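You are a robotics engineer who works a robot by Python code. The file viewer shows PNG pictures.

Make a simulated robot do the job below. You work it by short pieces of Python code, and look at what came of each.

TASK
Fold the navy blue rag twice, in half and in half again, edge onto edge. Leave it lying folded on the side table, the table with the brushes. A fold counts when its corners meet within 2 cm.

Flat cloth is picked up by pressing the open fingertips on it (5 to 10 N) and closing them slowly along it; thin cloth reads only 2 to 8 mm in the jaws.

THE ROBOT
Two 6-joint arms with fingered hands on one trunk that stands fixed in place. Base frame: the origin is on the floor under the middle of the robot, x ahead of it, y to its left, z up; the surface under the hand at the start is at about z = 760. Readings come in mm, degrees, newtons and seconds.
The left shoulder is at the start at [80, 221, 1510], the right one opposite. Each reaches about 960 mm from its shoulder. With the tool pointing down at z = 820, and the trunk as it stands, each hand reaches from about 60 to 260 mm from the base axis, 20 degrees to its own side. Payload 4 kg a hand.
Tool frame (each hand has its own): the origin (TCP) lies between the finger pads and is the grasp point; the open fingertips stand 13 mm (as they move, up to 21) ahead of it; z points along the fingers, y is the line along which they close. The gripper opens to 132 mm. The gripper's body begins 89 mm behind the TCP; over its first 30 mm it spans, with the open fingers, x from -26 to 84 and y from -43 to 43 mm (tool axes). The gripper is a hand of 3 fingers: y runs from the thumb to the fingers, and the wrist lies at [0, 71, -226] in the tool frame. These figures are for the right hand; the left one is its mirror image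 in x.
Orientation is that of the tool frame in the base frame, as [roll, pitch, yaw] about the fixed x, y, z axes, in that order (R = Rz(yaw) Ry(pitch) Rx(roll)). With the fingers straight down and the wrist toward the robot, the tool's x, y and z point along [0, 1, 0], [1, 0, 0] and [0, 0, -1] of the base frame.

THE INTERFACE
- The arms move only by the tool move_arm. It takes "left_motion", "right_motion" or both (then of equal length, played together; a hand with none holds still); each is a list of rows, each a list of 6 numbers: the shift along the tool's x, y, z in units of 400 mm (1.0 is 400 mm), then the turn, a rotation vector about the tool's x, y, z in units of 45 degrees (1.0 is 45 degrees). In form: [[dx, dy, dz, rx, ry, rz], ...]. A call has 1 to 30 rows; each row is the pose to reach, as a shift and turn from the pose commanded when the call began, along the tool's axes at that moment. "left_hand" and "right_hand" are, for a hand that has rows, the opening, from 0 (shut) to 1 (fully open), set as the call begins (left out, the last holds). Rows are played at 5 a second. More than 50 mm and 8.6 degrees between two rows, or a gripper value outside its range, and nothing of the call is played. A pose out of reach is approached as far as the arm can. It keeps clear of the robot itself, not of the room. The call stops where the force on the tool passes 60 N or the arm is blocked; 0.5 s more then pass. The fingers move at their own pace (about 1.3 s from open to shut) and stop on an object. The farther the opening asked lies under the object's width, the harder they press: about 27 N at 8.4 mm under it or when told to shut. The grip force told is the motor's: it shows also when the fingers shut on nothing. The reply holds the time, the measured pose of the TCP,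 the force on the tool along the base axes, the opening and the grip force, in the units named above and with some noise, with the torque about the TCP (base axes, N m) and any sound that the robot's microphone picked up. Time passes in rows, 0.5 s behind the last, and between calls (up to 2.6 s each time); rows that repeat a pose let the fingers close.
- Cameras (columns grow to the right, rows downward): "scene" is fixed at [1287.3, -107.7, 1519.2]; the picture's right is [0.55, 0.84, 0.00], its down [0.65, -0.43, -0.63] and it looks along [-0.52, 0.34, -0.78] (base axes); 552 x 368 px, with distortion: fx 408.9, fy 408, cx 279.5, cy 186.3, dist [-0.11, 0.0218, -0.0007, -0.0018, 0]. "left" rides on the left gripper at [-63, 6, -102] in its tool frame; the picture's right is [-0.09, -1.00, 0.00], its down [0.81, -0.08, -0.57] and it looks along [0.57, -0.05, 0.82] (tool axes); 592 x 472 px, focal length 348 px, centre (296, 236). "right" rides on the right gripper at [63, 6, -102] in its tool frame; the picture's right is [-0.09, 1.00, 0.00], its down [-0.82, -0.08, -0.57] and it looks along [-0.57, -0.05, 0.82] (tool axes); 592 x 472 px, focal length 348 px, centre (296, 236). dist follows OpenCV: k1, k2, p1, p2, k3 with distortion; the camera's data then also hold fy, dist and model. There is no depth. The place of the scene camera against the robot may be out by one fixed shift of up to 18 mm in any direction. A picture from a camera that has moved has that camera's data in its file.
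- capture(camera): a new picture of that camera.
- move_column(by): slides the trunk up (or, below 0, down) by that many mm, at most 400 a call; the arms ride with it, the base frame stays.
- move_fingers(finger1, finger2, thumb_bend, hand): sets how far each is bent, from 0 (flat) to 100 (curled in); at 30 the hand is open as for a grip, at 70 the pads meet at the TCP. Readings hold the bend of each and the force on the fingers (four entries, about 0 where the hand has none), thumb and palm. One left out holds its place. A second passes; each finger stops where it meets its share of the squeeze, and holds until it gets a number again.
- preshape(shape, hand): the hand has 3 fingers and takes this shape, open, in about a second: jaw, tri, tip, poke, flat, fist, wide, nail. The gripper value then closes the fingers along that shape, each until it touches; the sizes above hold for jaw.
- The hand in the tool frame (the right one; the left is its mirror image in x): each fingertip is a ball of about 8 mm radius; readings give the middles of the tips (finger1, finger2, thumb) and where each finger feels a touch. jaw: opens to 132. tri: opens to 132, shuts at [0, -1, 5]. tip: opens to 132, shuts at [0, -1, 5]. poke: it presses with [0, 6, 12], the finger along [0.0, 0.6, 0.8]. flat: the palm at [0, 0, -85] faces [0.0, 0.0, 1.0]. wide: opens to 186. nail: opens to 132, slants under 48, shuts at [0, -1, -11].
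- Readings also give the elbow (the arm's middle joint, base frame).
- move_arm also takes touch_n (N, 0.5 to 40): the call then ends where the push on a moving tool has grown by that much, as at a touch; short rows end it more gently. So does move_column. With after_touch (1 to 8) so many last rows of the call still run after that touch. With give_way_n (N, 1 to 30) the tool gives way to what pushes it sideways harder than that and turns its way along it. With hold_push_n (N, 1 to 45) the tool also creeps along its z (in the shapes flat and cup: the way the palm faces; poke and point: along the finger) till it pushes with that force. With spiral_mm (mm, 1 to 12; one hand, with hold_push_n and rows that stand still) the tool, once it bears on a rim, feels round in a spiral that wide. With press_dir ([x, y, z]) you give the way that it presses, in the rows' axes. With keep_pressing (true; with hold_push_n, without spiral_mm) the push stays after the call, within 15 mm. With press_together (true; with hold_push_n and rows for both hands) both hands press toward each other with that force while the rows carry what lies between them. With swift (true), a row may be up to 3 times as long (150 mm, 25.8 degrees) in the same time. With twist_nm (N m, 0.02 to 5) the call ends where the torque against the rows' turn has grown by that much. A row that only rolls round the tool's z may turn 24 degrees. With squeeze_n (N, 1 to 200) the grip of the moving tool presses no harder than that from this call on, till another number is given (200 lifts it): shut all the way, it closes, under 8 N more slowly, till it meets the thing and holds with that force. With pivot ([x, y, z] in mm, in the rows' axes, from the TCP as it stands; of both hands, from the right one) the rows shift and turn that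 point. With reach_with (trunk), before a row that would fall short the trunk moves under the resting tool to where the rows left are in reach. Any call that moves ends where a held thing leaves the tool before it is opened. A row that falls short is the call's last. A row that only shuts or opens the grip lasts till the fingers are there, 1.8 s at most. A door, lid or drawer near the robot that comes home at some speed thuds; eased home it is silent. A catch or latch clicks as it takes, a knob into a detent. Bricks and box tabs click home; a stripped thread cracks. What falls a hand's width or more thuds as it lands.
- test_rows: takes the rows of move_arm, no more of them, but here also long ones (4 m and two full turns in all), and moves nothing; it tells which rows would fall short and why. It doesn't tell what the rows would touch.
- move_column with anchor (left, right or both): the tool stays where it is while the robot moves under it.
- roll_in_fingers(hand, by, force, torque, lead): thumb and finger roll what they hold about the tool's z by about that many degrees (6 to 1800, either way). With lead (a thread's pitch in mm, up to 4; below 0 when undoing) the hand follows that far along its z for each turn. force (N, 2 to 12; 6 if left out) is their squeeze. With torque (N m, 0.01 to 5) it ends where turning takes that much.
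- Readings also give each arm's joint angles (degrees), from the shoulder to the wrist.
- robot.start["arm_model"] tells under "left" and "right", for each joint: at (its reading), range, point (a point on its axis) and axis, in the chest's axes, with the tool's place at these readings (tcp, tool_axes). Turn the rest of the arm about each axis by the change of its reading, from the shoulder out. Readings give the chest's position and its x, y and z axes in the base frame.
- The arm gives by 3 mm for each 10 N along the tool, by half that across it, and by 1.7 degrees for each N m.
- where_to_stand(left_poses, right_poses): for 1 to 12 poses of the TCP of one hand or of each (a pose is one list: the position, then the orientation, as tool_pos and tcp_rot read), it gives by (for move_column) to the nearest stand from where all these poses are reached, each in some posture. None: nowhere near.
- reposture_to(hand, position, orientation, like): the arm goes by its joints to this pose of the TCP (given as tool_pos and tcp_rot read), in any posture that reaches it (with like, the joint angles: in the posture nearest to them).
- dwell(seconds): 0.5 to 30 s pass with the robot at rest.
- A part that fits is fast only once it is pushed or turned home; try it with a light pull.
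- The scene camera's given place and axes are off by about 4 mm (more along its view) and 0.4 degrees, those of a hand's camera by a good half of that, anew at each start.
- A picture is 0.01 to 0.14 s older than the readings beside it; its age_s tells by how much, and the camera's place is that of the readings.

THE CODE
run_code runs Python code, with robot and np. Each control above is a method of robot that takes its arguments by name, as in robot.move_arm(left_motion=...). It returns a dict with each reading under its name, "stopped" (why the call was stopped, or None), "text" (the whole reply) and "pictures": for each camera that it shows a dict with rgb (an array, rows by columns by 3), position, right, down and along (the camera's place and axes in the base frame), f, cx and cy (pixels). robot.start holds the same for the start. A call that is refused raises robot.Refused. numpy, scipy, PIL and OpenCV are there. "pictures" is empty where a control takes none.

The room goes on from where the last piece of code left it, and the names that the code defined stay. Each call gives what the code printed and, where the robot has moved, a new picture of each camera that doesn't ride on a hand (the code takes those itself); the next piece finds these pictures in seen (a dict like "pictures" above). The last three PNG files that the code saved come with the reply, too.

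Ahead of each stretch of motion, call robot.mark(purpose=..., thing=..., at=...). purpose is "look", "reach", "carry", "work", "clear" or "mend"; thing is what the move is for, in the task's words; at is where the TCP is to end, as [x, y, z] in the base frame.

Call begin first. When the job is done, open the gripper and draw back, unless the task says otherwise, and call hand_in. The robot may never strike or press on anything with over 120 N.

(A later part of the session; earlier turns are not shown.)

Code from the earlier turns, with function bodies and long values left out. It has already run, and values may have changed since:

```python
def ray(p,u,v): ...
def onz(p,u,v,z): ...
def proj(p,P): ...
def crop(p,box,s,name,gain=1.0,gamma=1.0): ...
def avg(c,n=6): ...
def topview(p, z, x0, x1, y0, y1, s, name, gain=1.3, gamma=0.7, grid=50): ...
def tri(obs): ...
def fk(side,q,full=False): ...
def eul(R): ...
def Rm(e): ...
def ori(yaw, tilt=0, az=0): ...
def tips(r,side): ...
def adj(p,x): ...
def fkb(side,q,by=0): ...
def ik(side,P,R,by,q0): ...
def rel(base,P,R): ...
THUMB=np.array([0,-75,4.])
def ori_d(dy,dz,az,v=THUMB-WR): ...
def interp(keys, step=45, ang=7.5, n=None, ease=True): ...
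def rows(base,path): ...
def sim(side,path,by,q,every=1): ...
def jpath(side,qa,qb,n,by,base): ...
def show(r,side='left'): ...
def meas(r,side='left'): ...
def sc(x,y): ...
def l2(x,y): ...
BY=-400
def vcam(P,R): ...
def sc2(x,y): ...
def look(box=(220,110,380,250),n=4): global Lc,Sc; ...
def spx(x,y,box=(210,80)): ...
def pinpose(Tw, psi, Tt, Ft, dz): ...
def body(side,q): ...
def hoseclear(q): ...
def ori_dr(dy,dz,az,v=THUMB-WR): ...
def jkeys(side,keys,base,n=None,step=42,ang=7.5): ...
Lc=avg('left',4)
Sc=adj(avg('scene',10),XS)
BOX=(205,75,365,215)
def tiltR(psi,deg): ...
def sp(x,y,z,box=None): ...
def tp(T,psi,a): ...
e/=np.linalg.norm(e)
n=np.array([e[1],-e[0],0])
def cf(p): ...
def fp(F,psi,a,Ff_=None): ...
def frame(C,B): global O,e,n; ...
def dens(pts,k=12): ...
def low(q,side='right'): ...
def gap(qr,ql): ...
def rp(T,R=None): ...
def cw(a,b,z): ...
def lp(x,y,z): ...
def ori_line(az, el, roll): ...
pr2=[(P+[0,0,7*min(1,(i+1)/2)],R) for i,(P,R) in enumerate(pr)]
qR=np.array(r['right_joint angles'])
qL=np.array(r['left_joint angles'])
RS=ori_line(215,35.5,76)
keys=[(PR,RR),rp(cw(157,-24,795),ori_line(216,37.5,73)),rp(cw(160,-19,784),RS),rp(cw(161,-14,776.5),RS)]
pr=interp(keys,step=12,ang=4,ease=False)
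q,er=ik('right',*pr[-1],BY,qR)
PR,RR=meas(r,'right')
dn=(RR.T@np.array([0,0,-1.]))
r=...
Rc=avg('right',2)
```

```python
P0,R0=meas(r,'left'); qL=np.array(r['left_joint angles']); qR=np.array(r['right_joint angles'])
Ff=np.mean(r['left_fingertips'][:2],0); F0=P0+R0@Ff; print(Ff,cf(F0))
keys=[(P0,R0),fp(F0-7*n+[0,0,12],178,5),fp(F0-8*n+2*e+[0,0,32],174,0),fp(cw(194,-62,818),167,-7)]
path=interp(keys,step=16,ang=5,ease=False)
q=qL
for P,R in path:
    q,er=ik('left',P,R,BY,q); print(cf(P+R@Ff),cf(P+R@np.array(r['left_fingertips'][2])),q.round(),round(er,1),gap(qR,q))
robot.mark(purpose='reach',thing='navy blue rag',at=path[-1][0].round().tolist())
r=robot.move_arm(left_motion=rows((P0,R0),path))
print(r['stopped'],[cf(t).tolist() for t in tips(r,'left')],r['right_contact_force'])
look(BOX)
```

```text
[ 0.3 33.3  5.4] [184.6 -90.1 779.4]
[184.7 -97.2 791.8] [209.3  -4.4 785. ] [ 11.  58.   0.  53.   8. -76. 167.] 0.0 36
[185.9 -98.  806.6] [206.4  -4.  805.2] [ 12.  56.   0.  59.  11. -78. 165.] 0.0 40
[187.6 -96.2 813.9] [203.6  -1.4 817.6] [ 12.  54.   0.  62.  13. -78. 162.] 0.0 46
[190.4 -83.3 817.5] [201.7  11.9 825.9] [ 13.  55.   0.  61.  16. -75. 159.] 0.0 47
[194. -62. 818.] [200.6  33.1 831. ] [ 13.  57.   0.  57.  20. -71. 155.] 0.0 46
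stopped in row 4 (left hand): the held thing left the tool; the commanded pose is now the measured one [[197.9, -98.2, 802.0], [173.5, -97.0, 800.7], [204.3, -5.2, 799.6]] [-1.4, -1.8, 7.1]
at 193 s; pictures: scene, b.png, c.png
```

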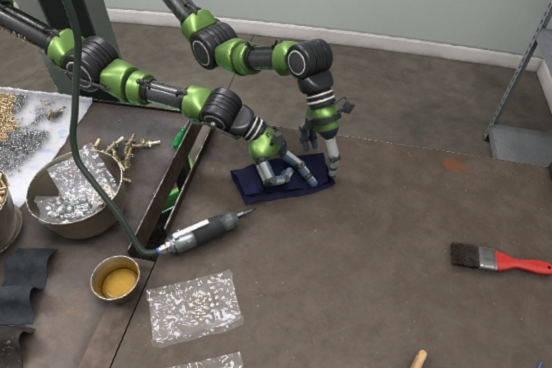

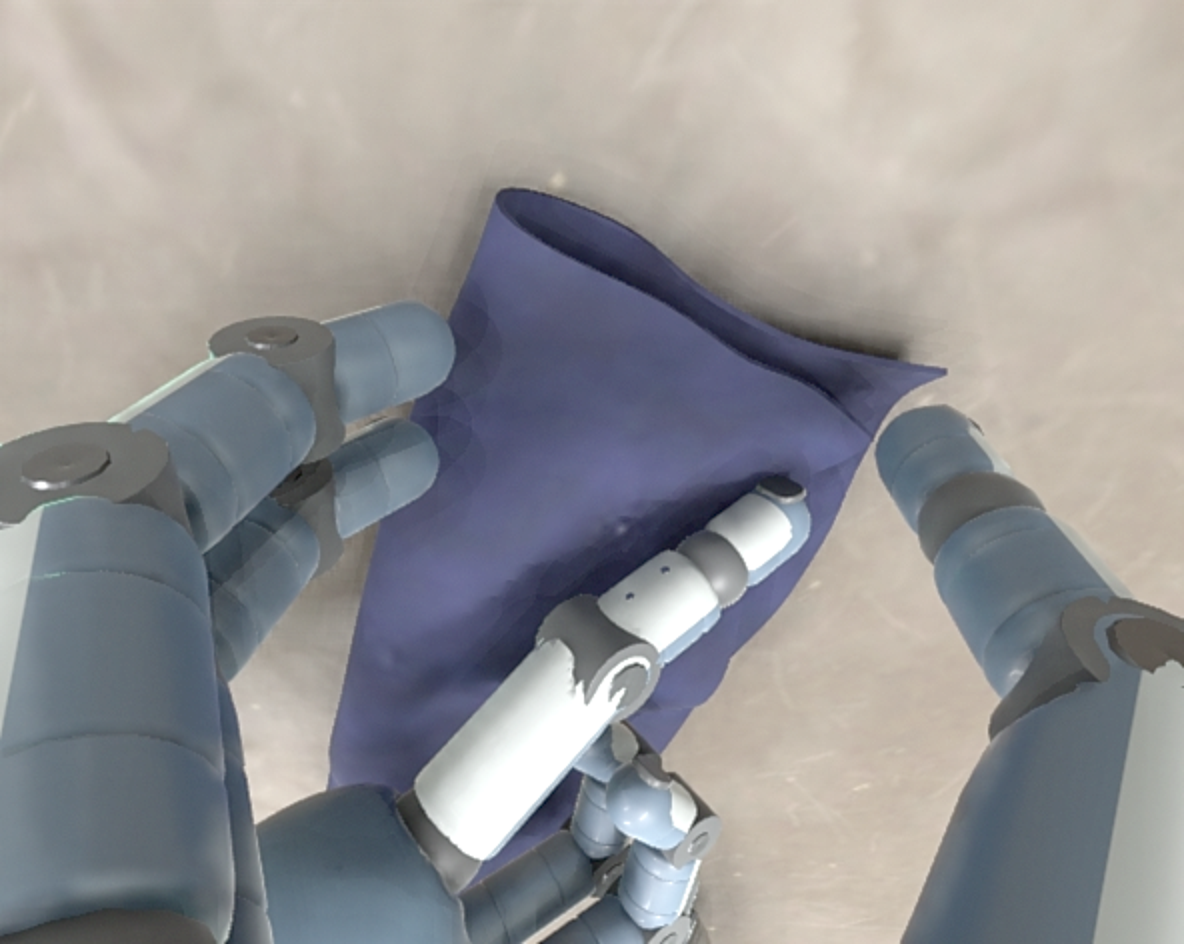

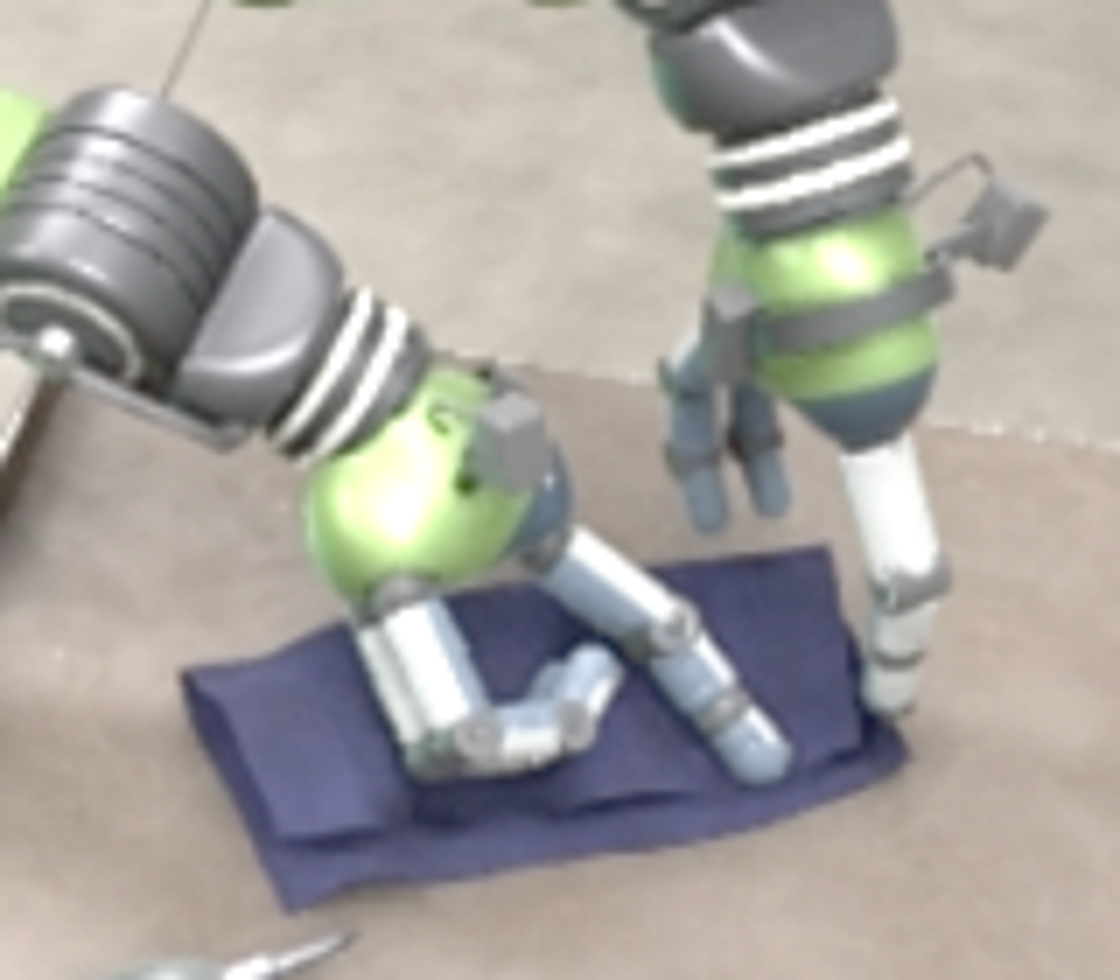

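```python
for nm,s,l in [('A',(860,748),(872,437)),('B',(912,757),(947,371)),('N',(830,548),(497,200))]:
    t_=tri([(Sc,*spx(*s,BOX[:2])),(Lc,*l2(*l))]); print(nm,cf(t_[0]),t_[1])
print('nose',[lp(410,410,z) for z in (770,776,782)],[lp(355,620,z) for z in (770,776,782)],[lp(330,760,z) for z in (770,776,782)])
print('side bot',[lp(*uv,763) for uv in [(880,360),(800,340),(720,295),(650,240),(570,200)]])
print('side bot',[lp(*uv,775) for uv in [(880,360),(800,340),(720,295),(650,240),(570,200)]])
crop(Lc,(230,80,490,260),5,'b.png',1.6,0.6)
```

```text
A [195.3  -2.4 776.6] [1.9, 1.9]
B [212.5   5.1 774. ] [1.0, 1.0]
N [218.5 -91.7 777.9] [1.4, 1.4]
nose [array([ 164. , -102.1,  770. ]), array([ 167.9, -101.2,  776. ]), array([ 171.8, -100.3,  782. ])] [array([  89.7, -106.6,  770. ]), array([  96.9, -105.5,  776. ]), array([ 104. , -104.4,  782. ])] [array([  16.5, -107.2,  770. ]), array([  26.8, -106.1,  776. ]), array([  37.2, -105. ,  782. ])]
side bot [array([205.9,  -4. , 763. ]), array([204.7, -23.1, 763. ]), array([208.8, -43.9, 763. ]), array([215.2, -62.1, 763. ]), array([217.7, -79.9, 763. ])]
side bot [array([209.9, -10.4, 775. ]), array([208.8, -27.9, 775. ]), array([212.5, -47. , 775. ]), array([218.3, -63.7, 775. ]), array([220.7, -80.1, 775. ])]
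at 193 s; pictures: b.png
```

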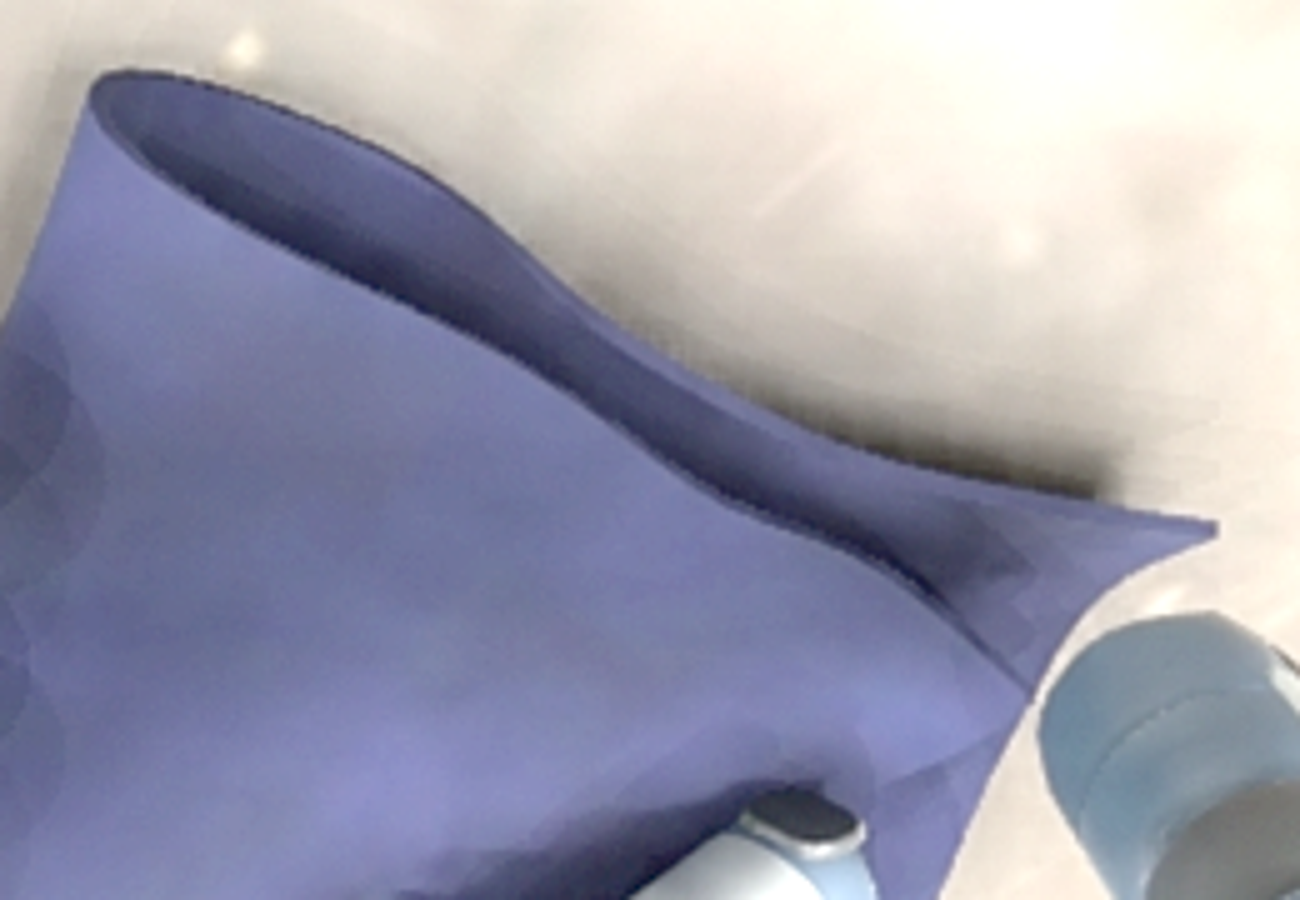

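```python
P0,R0=meas(r,'left'); qL=np.array(r['left_joint angles'])
Ff=np.mean(r['left_fingertips'][:2],0); F0=P0+R0@Ff
keys=[(P0,R0),fp(cw(192,-82,803),163,-4),fp(cw(196,-81,792),157,-7),fp(cw(197,-84,777),157,-7)]
path=interp(keys,step=10,ang=6,ease=False)
q=qL
for P,R in path:
    q,er=ik('left',P,R,BY,q); print(cf(P+R@Ff),cf(P+R@np.array(r['left_fingertips'][2])),q.round(),round(er,1),gap(qR,q))
robot.mark(purpose='work',thing='navy blue rag',at=path[-1][0].round().tolist())
r=robot.move_arm(left_motion=rows((P0,R0),path))
print(r['stopped'],[cf(t).tolist() for t in tips(r,'left')],r['left_contact_force'])
r=robot.move_arm(left_motion=[[0,0,k/400,0,0,0] for k in (2,4,4,4,4,4)],hold_push_n=12)
print(r['stopped'],[cf(t).tolist() for t in tips(r,'left')],r['left_contact_force'],r['right_contact_force'])
look(BOX)
```

```text
[187.7 -89.5 803.8] [199.    4.  805.5] [ 12.  56.   0.  58.  14. -76. 160.] 0.0 40
[190.  -83.9 803.8] [194.1  10.  809. ] [ 13.  56.   0.  58.  18. -75. 155.] 0.0 40
[192.6 -81.8 802.3] [189.4  12.  811. ] [ 13.  55.   0.  59.  22. -75. 150.] 0.0 41
[195.6 -81.1 793.2] [185.3  11.8 805.5] [ 14.  54.   0.  59.  27. -75. 145.] 0.0 36
[196.5 -81.8 785.3] [185.2  10.8 798.2] [ 15.  53.   0.  59.  28. -74. 144.] 0.0 31
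[197. -84. 777.] [185.7   8.7 789.8] [ 15.  52.   0.  59.  28. -73. 144.] 0.0 26
stopped in row 6 (right hand): the held thing left the tool; the commanded pose is now the measured one [[207.6, -80.8, 780.2], [184.0, -86.9, 778.4], [185.1, 8.9, 791.8]] [0.8, -0.6, -0.2]
None [[208.2, -78.9, 774.2], [185.3, -85.3, 772.3], [185.9, 10.8, 784.6]] [-1.9, 0.9, 11.5] [1.4, 0.3, 7.4]
at 196 s; pictures: scene, b.png, c.png
```

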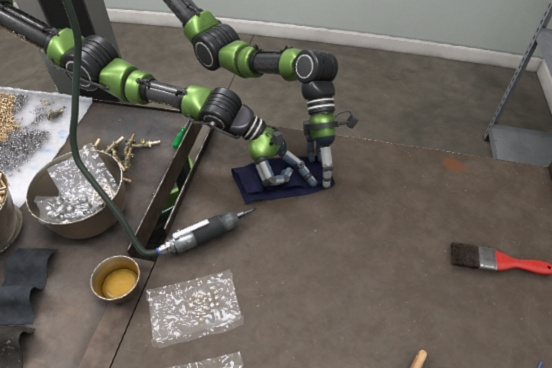

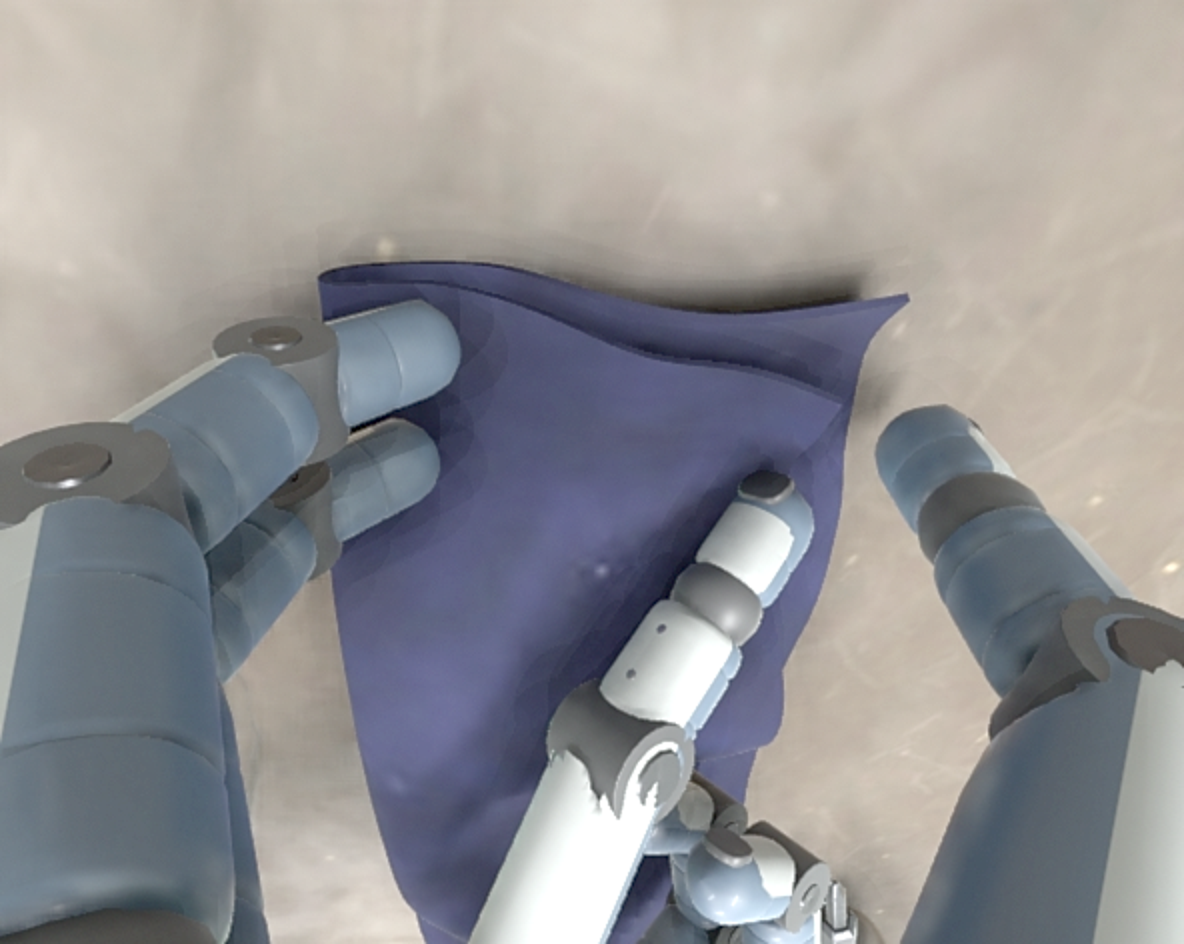

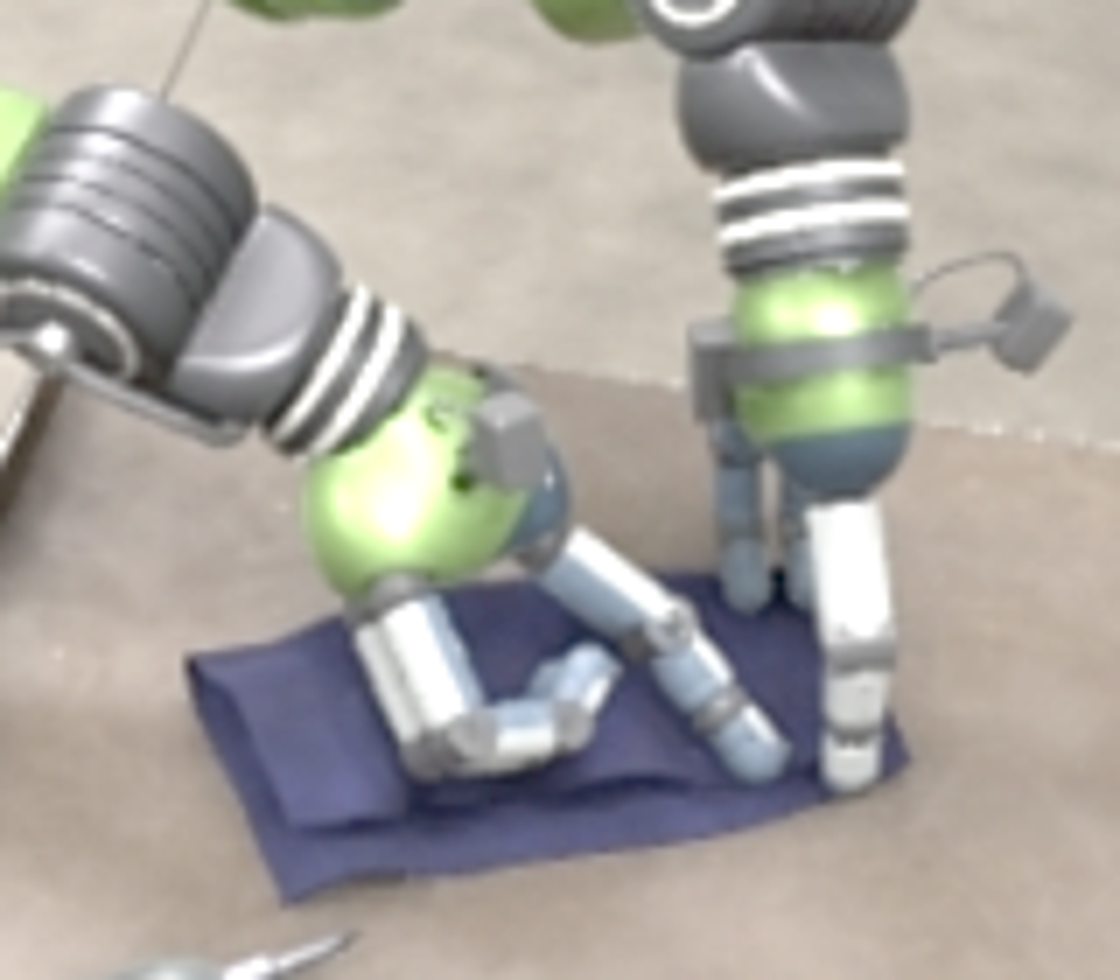

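```python
print('B',cf(tri([(Sc,*spx(912,760,BOX[:2])),(Lc,*l2(908,295))])[0]))
print('A',[lp(843,404,z) for z in (770,776)],'N',[lp(319,278,z) for z in (765,769)])
print('nose',[lp(335,600,z) for z in (768,776)],[lp(360,750,z) for z in (770,780)],[lp(400,885,z) for z in (775,785)])
for z in (763,775): print('side bot',[lp(*uv,z) for uv in [(850,304),(750,313),(650,303),(550,275),(450,262)]])
for z in (768,780): print('side top',[lp(*uv,z) for uv in [(780,375),(700,362),(620,345),(540,310),(450,285)]])
Rc=avg('right',2); crop(Rc,(0,0,592,472),2,'a.png',1.25,0.62)
```

```text
B [212.3   6.  773.7]
A [array([1.882e+02, 2.000e-01, 7.700e+02]), array([191.8,  -3.1, 776. ])] N [array([216.2, -93.8, 765. ]), array([217.6, -92.6, 769. ])]
nose [array([ 145.3, -106.2,  768. ]), array([ 153.1, -103. ,  776. ])] [array([  92.6, -111. ,  770. ]), array([ 107.2, -106.5,  780. ])] [array([  28.8, -110.9,  775. ]), array([  50.1, -106.2,  785. ])]
side bot [array([205.8,   0.9, 763. ]), array([205. , -18.4, 763. ]), array([208. , -37.4, 763. ]), array([214.1, -55.4, 763. ]), array([217.2, -72.2, 763. ])]
side bot [array([210.9,  -5.3, 775. ]), array([210.2, -22.6, 775. ]), array([212.9, -39.8, 775. ]), array([218.4, -55.9, 775. ]), array([221.2, -71.1, 775. ])]
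side top [array([194.3, -12.7, 768. ]), array([198.1, -28.5, 768. ]), array([202.4, -43.6, 768. ]), array([209.8, -57.6, 768. ]), array([215. , -72.2, 768. ])]
side top [array([200.9, -17.7, 780. ]), array([204.2, -31.9, 780. ]), array([208.1, -45.4, 780. ]), array([214.8, -57.9, 780. ]), array([219.4, -71. , 780. ])]
at 196 s; pictures: a.png
```

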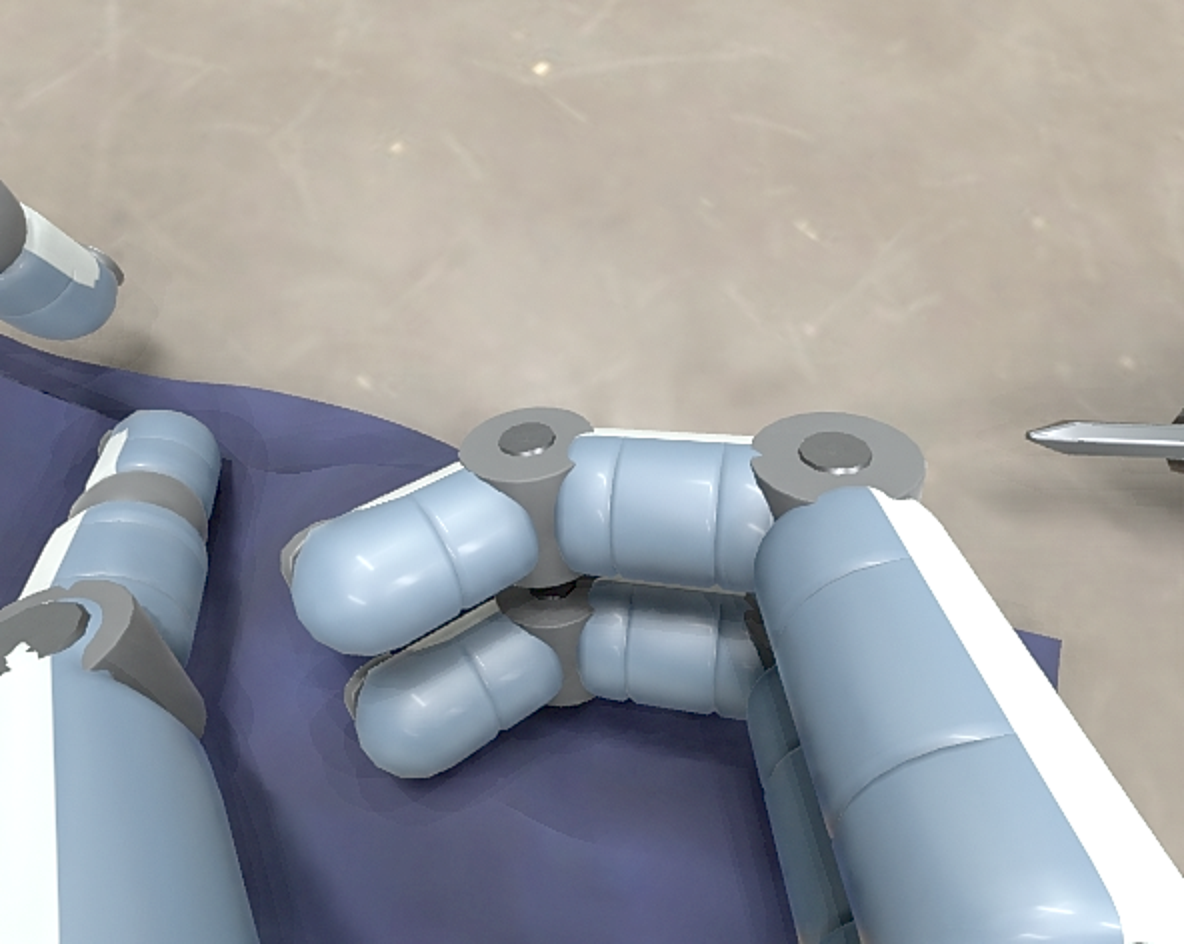

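```python
PR,RR=meas(r,'right'); qR=np.array(r['right_joint angles']); qL=np.array(r['left_joint angles'])
T0=PR+RR@THUMB
RS2=ori_line(219,47,66)
keys=[(PR,RR),rp(T0+[0,0,20]-2*n,ori_line(215,38,74)),rp(cw(140,-22,816),ori_line(217,43,70)),rp(cw(112,-26,820),RS2)]
pr=interp(keys,step=20,ang=5,ease=False)
q=qR
for P,R in pr:
    q,er=ik('right',P,R,BY,q); print(cf(P+R@THUMB),q.round(),round(er,1),hoseclear(q)[0],low(q),gap(q,qL))
robot.mark(purpose='reach',thing='navy blue rag',at=pr[-1][0].round().tolist())
r=robot.move_arm(right_motion=rows((PR,RR),pr))
print(r['stopped'],[cf(t).tolist() for t in tips(r,'right')],r['left_contact_force'])
look(BOX); Rc=avg('right',2); crop(Rc,(0,0,592,472),2,'a.png',1.25,0.62)
```

```text
[163.3 -12.4 787.4] [-35.  67.   0.  21.  13. -34.  95.] 0.0 122 932 20
[158.4 -15.8 801.9] [-35.  67.   0.  26.  12. -41.  98.] 0.0 119 936 18
[144.7 -20.6 814. ] [-34.  64.   0.  36.  12. -50. 100.] 0.0 114 918 25
[130.1 -24.  818.4] [-33.  62.   0.  41.  12. -56. 102.] 0.0 107 909 37
[112. -26. 820.] [-32.  61.   0.  45.  13. -62. 103.] 0.0 98 900 52
stopped in row 3 (right hand): the held thing left the tool; the commanded pose is now the measured one [[108.3, -26.7, 823.7], [101.6, -40.4, 805.2], [161.6, -12.6, 776.3]] [-0.2, -0.5, 2.8]
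at 197 s; pictures: scene, b.png, c.png, a.png
```

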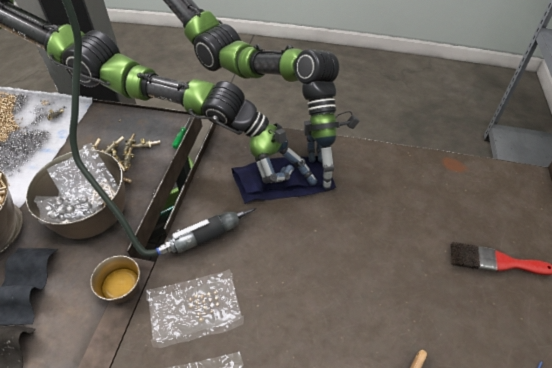

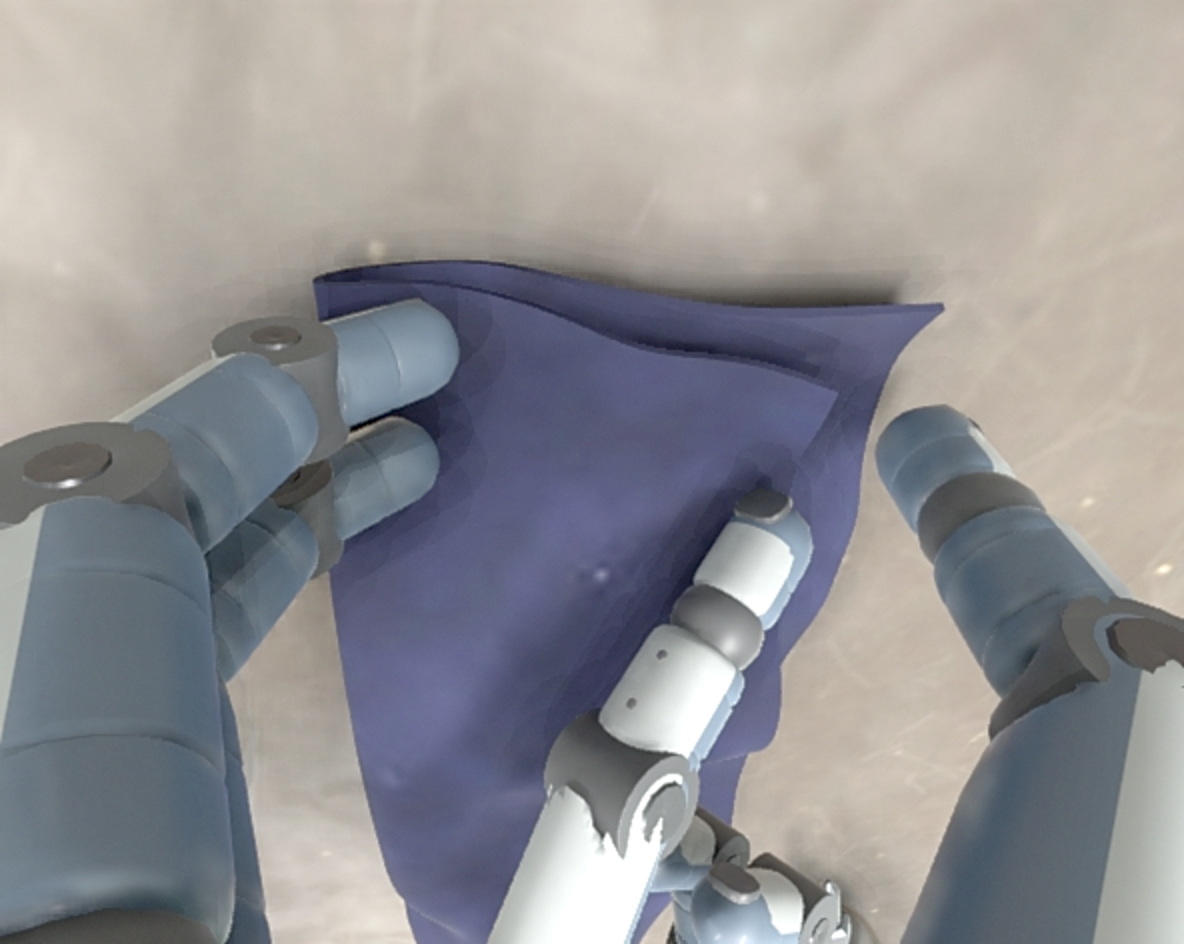

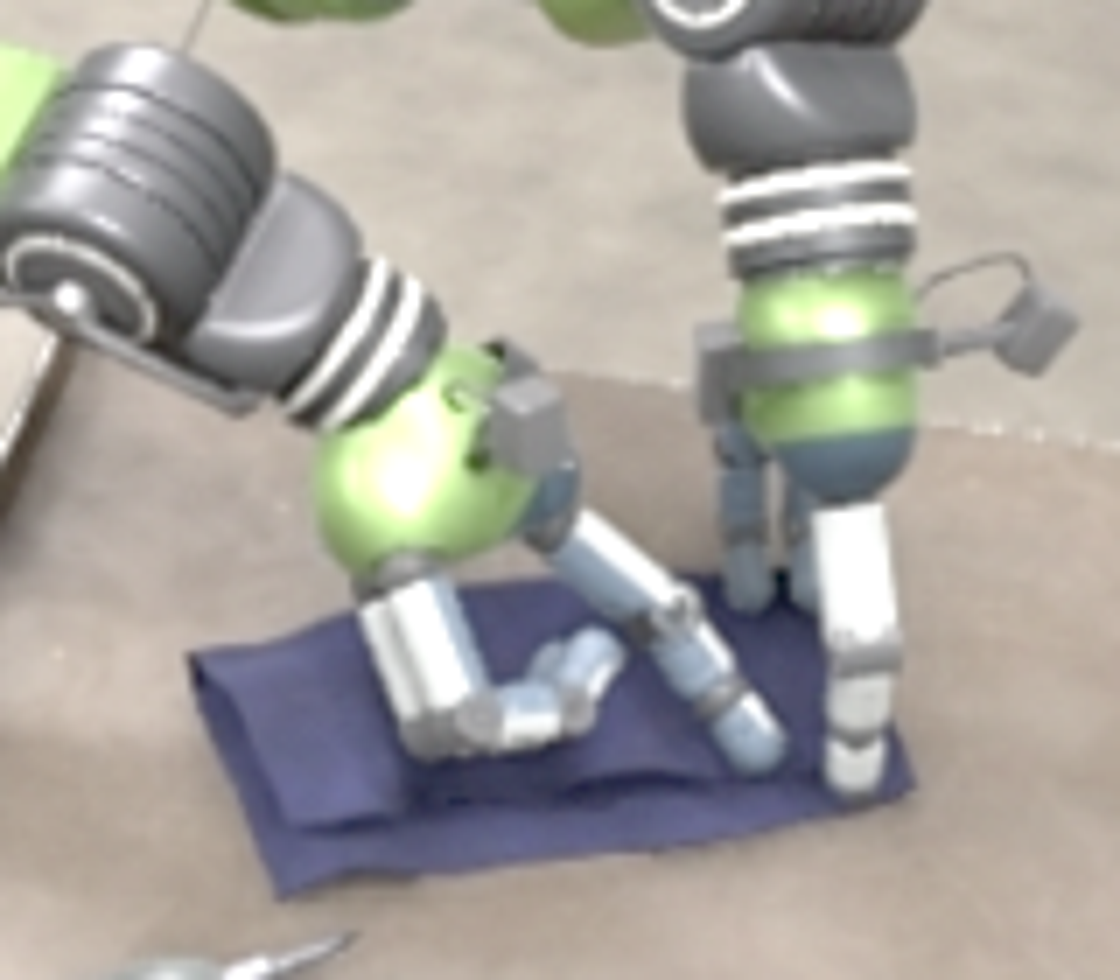

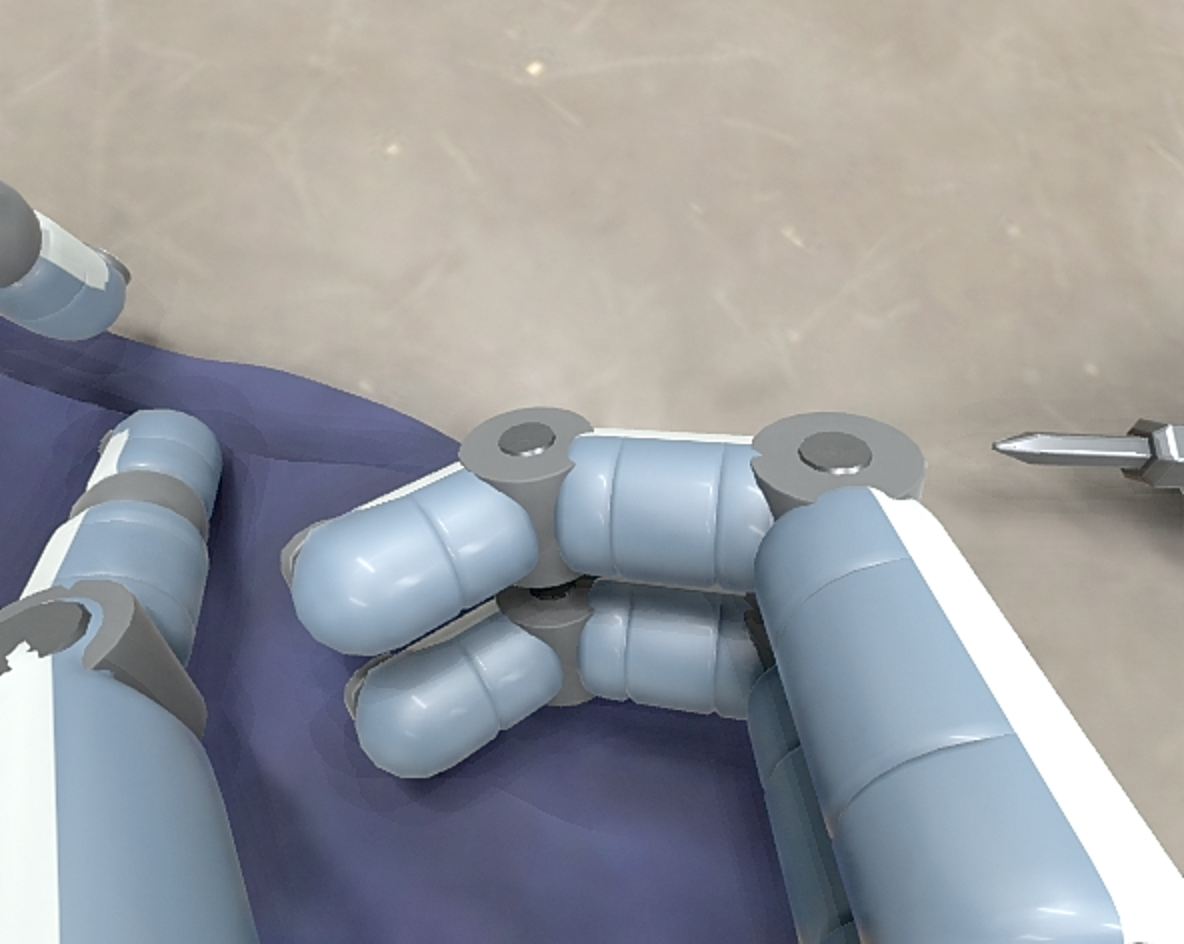

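```python
PR,RR=meas(r,'right'); T0=PR+RR@THUMB
keys=[(PR,RR),rp(cw(158,-16,798),ori_line(215,39,74)),rp(cw(140,-22,814),ori_line(217,43,70)),rp(cw(112,-26,816),RS2)]
pr=interp(keys,step=20,ang=5,ease=False)
robot.mark(purpose='reach',thing='navy blue rag',at=pr[-1][0].round().tolist())
r=robot.move_arm(right_motion=rows((PR,RR),pr))
print(r['stopped'],[cf(t).tolist() for t in tips(r,'right')],r['left_contact_force'])
look(BOX); Rc=avg('right',2); crop(Rc,(0,0,592,472),2,'a.png',1.25,0.62)
```

```text
None [[60.6, -34.8, 870.0], [53.3, -51.7, 854.6], [110.7, -28.0, 817.7]] [0.3, 0.1, 2.5]
at 199 s; pictures: scene, b.png, c.png, a.png
```

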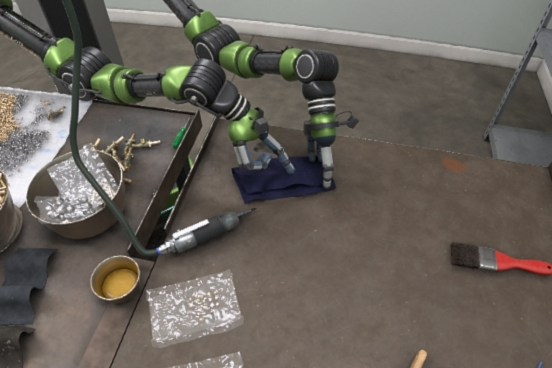

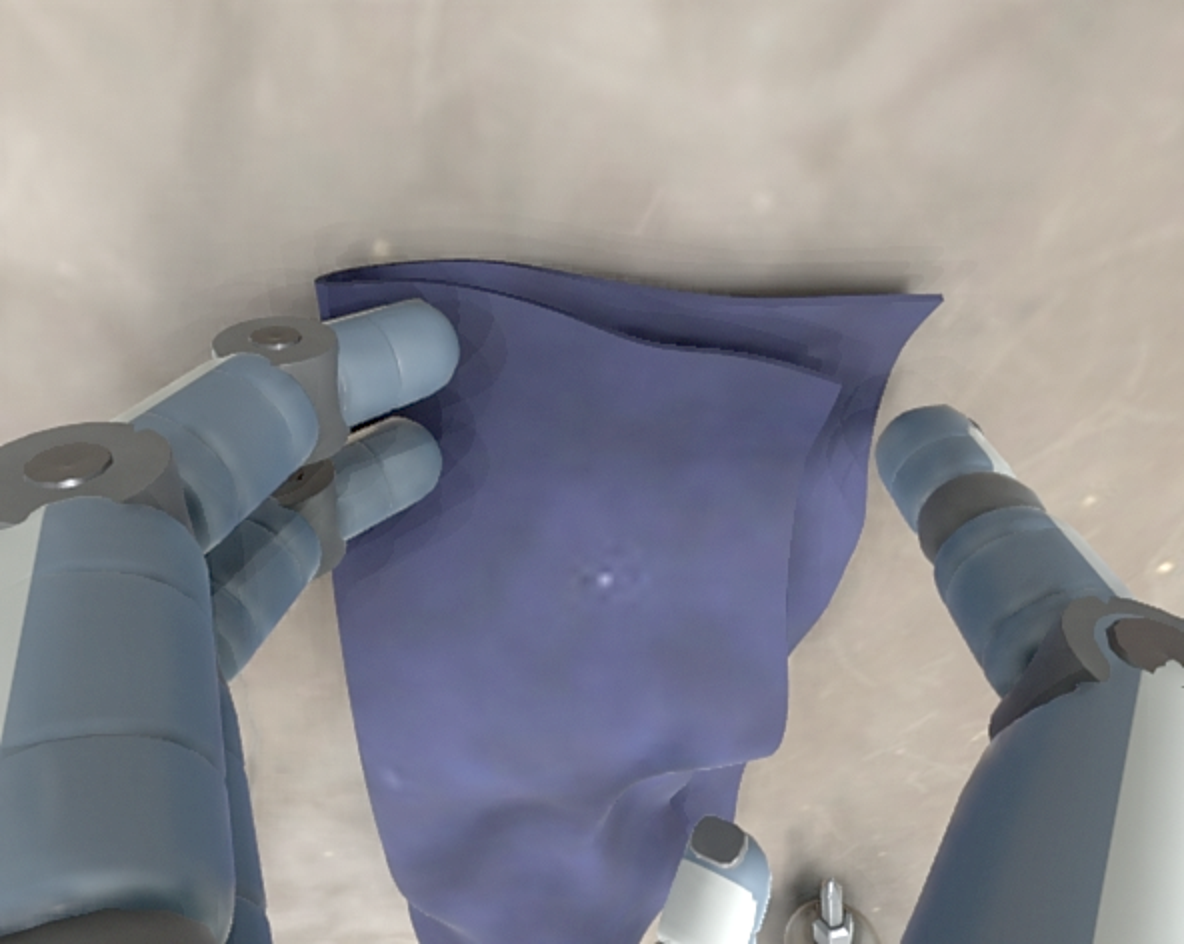

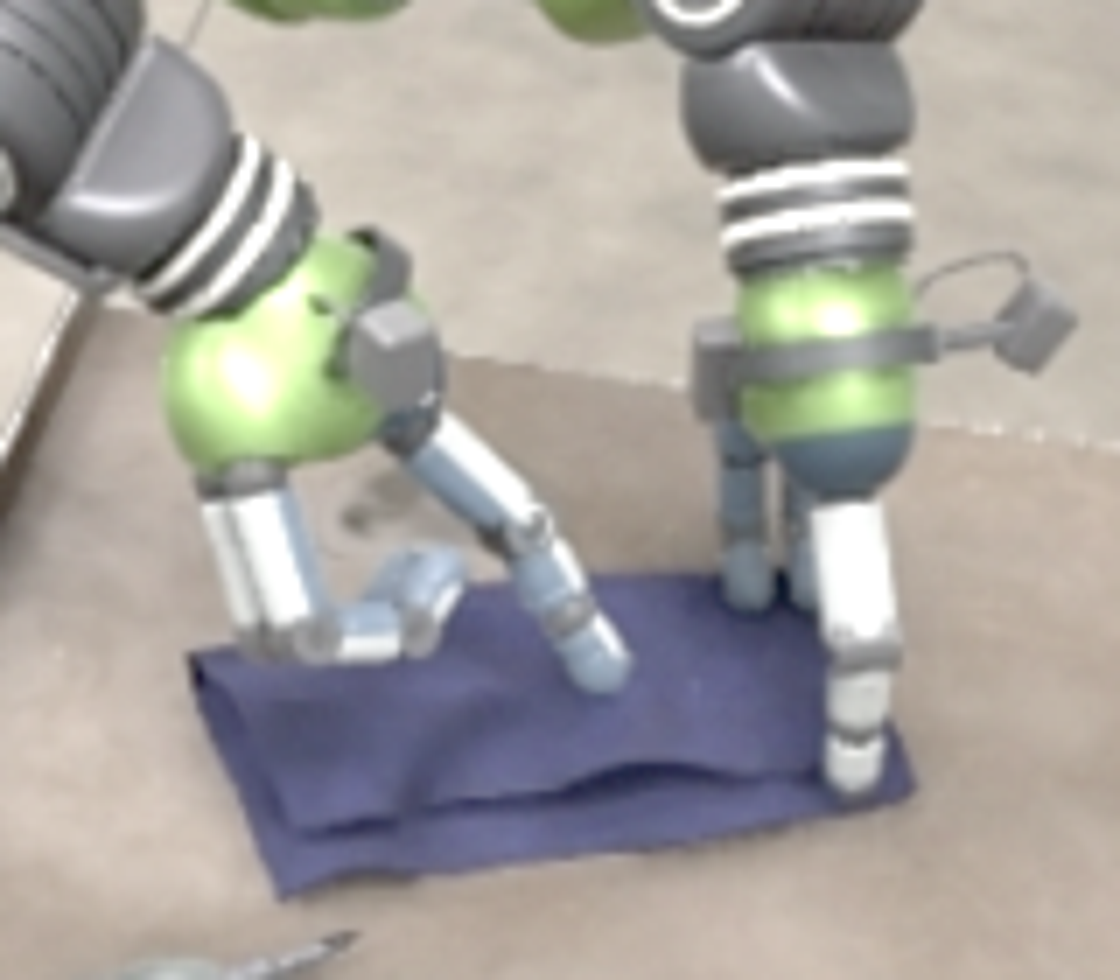

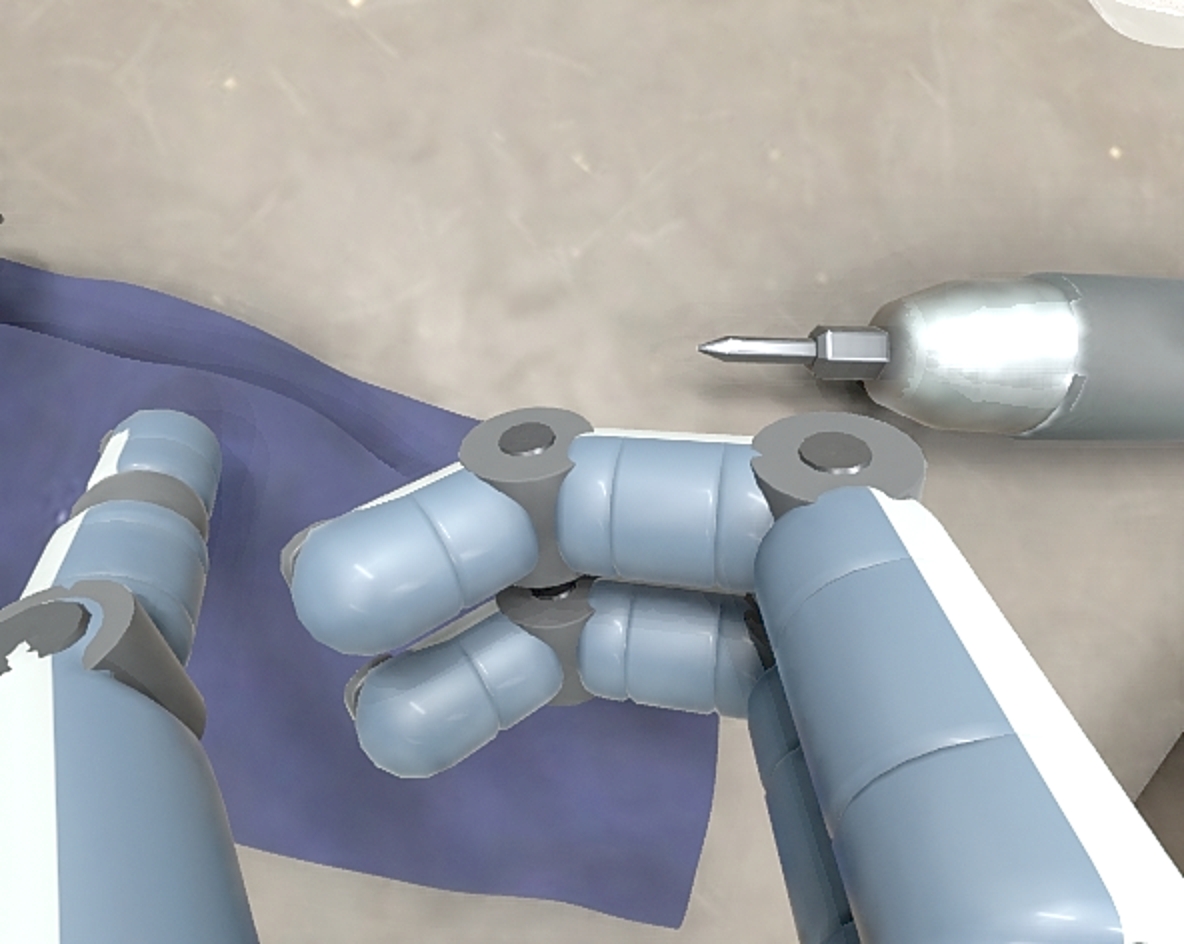

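```python
B_=tri([(Sc,*spx(915,792,BOX[:2])),(Lc,*l2(942,296))])[0]
frame(sp(281,898,763),B_)
print('A',[lp(841,384,z) for z in (768,774)],'N',lp(316,279,767))
print('D',[cf(sp(300,830,z)) for z in (770,778,785)],'NR',cf(tri([(Sc,*spx(189,655,BOX[:2])),(Rc,*l2(682,927))])[0]))
cands=dens([(0,323),(60,338),(130,358),(220,374),(300,402),(360,443),(405,475)],20)
for uv in [(805,445),(793,520),(787,620),(788,690),(780,748),(700,767)]:
    res=[tri([(Lc,*l2(*uv)),(Rc,*l2(*u))]) for u in cands]; er=np.array([sum(x[1]) for x in res]); i=er.argmin(); print('top',uv,cands[i].round(),cf(res[i][0]),er[i])
print('bot edge',[lp(*uv,764) for uv in [(905,345),(875,430),(864,525),(830,600),(790,655),(745,770)]])
print('nose',[lp(337,620,z) for z in (768,776)],[lp(362,750,z) for z in (770,780)],[lp(400,885,z) for z in (775,785)])
print('noseR',[[cf(onz(Rc,*l2(*uv),z)) for z in (770,780)] for uv in [(560,900),(400,882),(240,845)]])
print([cf(t).tolist() for t in tips(r,'left')])
topview(Sc,765,660,900,110,430,3.5,'d.png',1.4,0.62)
```

```text
axis 67.5 C [788.9 145.7 763. ] B [870.6 343.4 770.2] [213.9  -0.  770.2]
A [array([193.5, -12.9, 768. ]), array([196.6, -16.4, 774. ])] N [ 209.5 -109.9  767. ]
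D [array([  9.7, -21.5, 770. ]), array([  9.3, -15.2, 778. ]), array([  9. ,  -9.8, 785. ])] NR [ -18.3 -104.4  772.6]
top (805, 445) [ 12. 326.] [182.2 -19.  772.8] 0.0
top (793, 520) [ 76. 343.] [165.2 -17.9 775.5] 0.0
top (787, 620) [134. 359.] [145.6 -17.7 785.5] 0.0
top (788, 690) [178. 366.] [132.1 -16.6 793.2] 0.0
top (780, 748) [255. 383.] [114.4 -14.8 795.8] 0.0
top (700, 767) [405. 475.] [ 80.7 -23.1 779. ] 1.0
bot edge [array([2.005e+02, 1.000e-01, 7.640e+02]), array([1.807e+02, 6.000e-01, 7.640e+02]), array([154.3,   6.8, 764. ]), array([129.2,   5.8, 764. ]), array([1.081e+02, 5.000e-01, 7.640e+02]), array([ 5.30e+01, -1.00e-01,  7.64e+02])]
nose [array([ 129.5, -115.7,  768. ]), array([ 138. , -113.3,  776. ])] [array([  81.9, -114.5,  770. ]), array([  96.9, -111.5,  780. ])] [array([  16.9, -108.5,  775. ]), array([  38.6, -105.9,  785. ])]
noseR [[array([  11.1, -108.8,  770. ]), array([  13.2, -104.3,  780. ])], [array([  49.7, -115.5,  770. ]), array([  49.7, -110.6,  780. ])], [array([  88.5, -118. ,  770. ]), array([  86.3, -113. ,  780. ])]]
[[203.4, -94.7, 773.0], [179.1, -98.5, 772.9], [190.2, -2.8, 784.1]]
at 199 s; pictures: d.png
```

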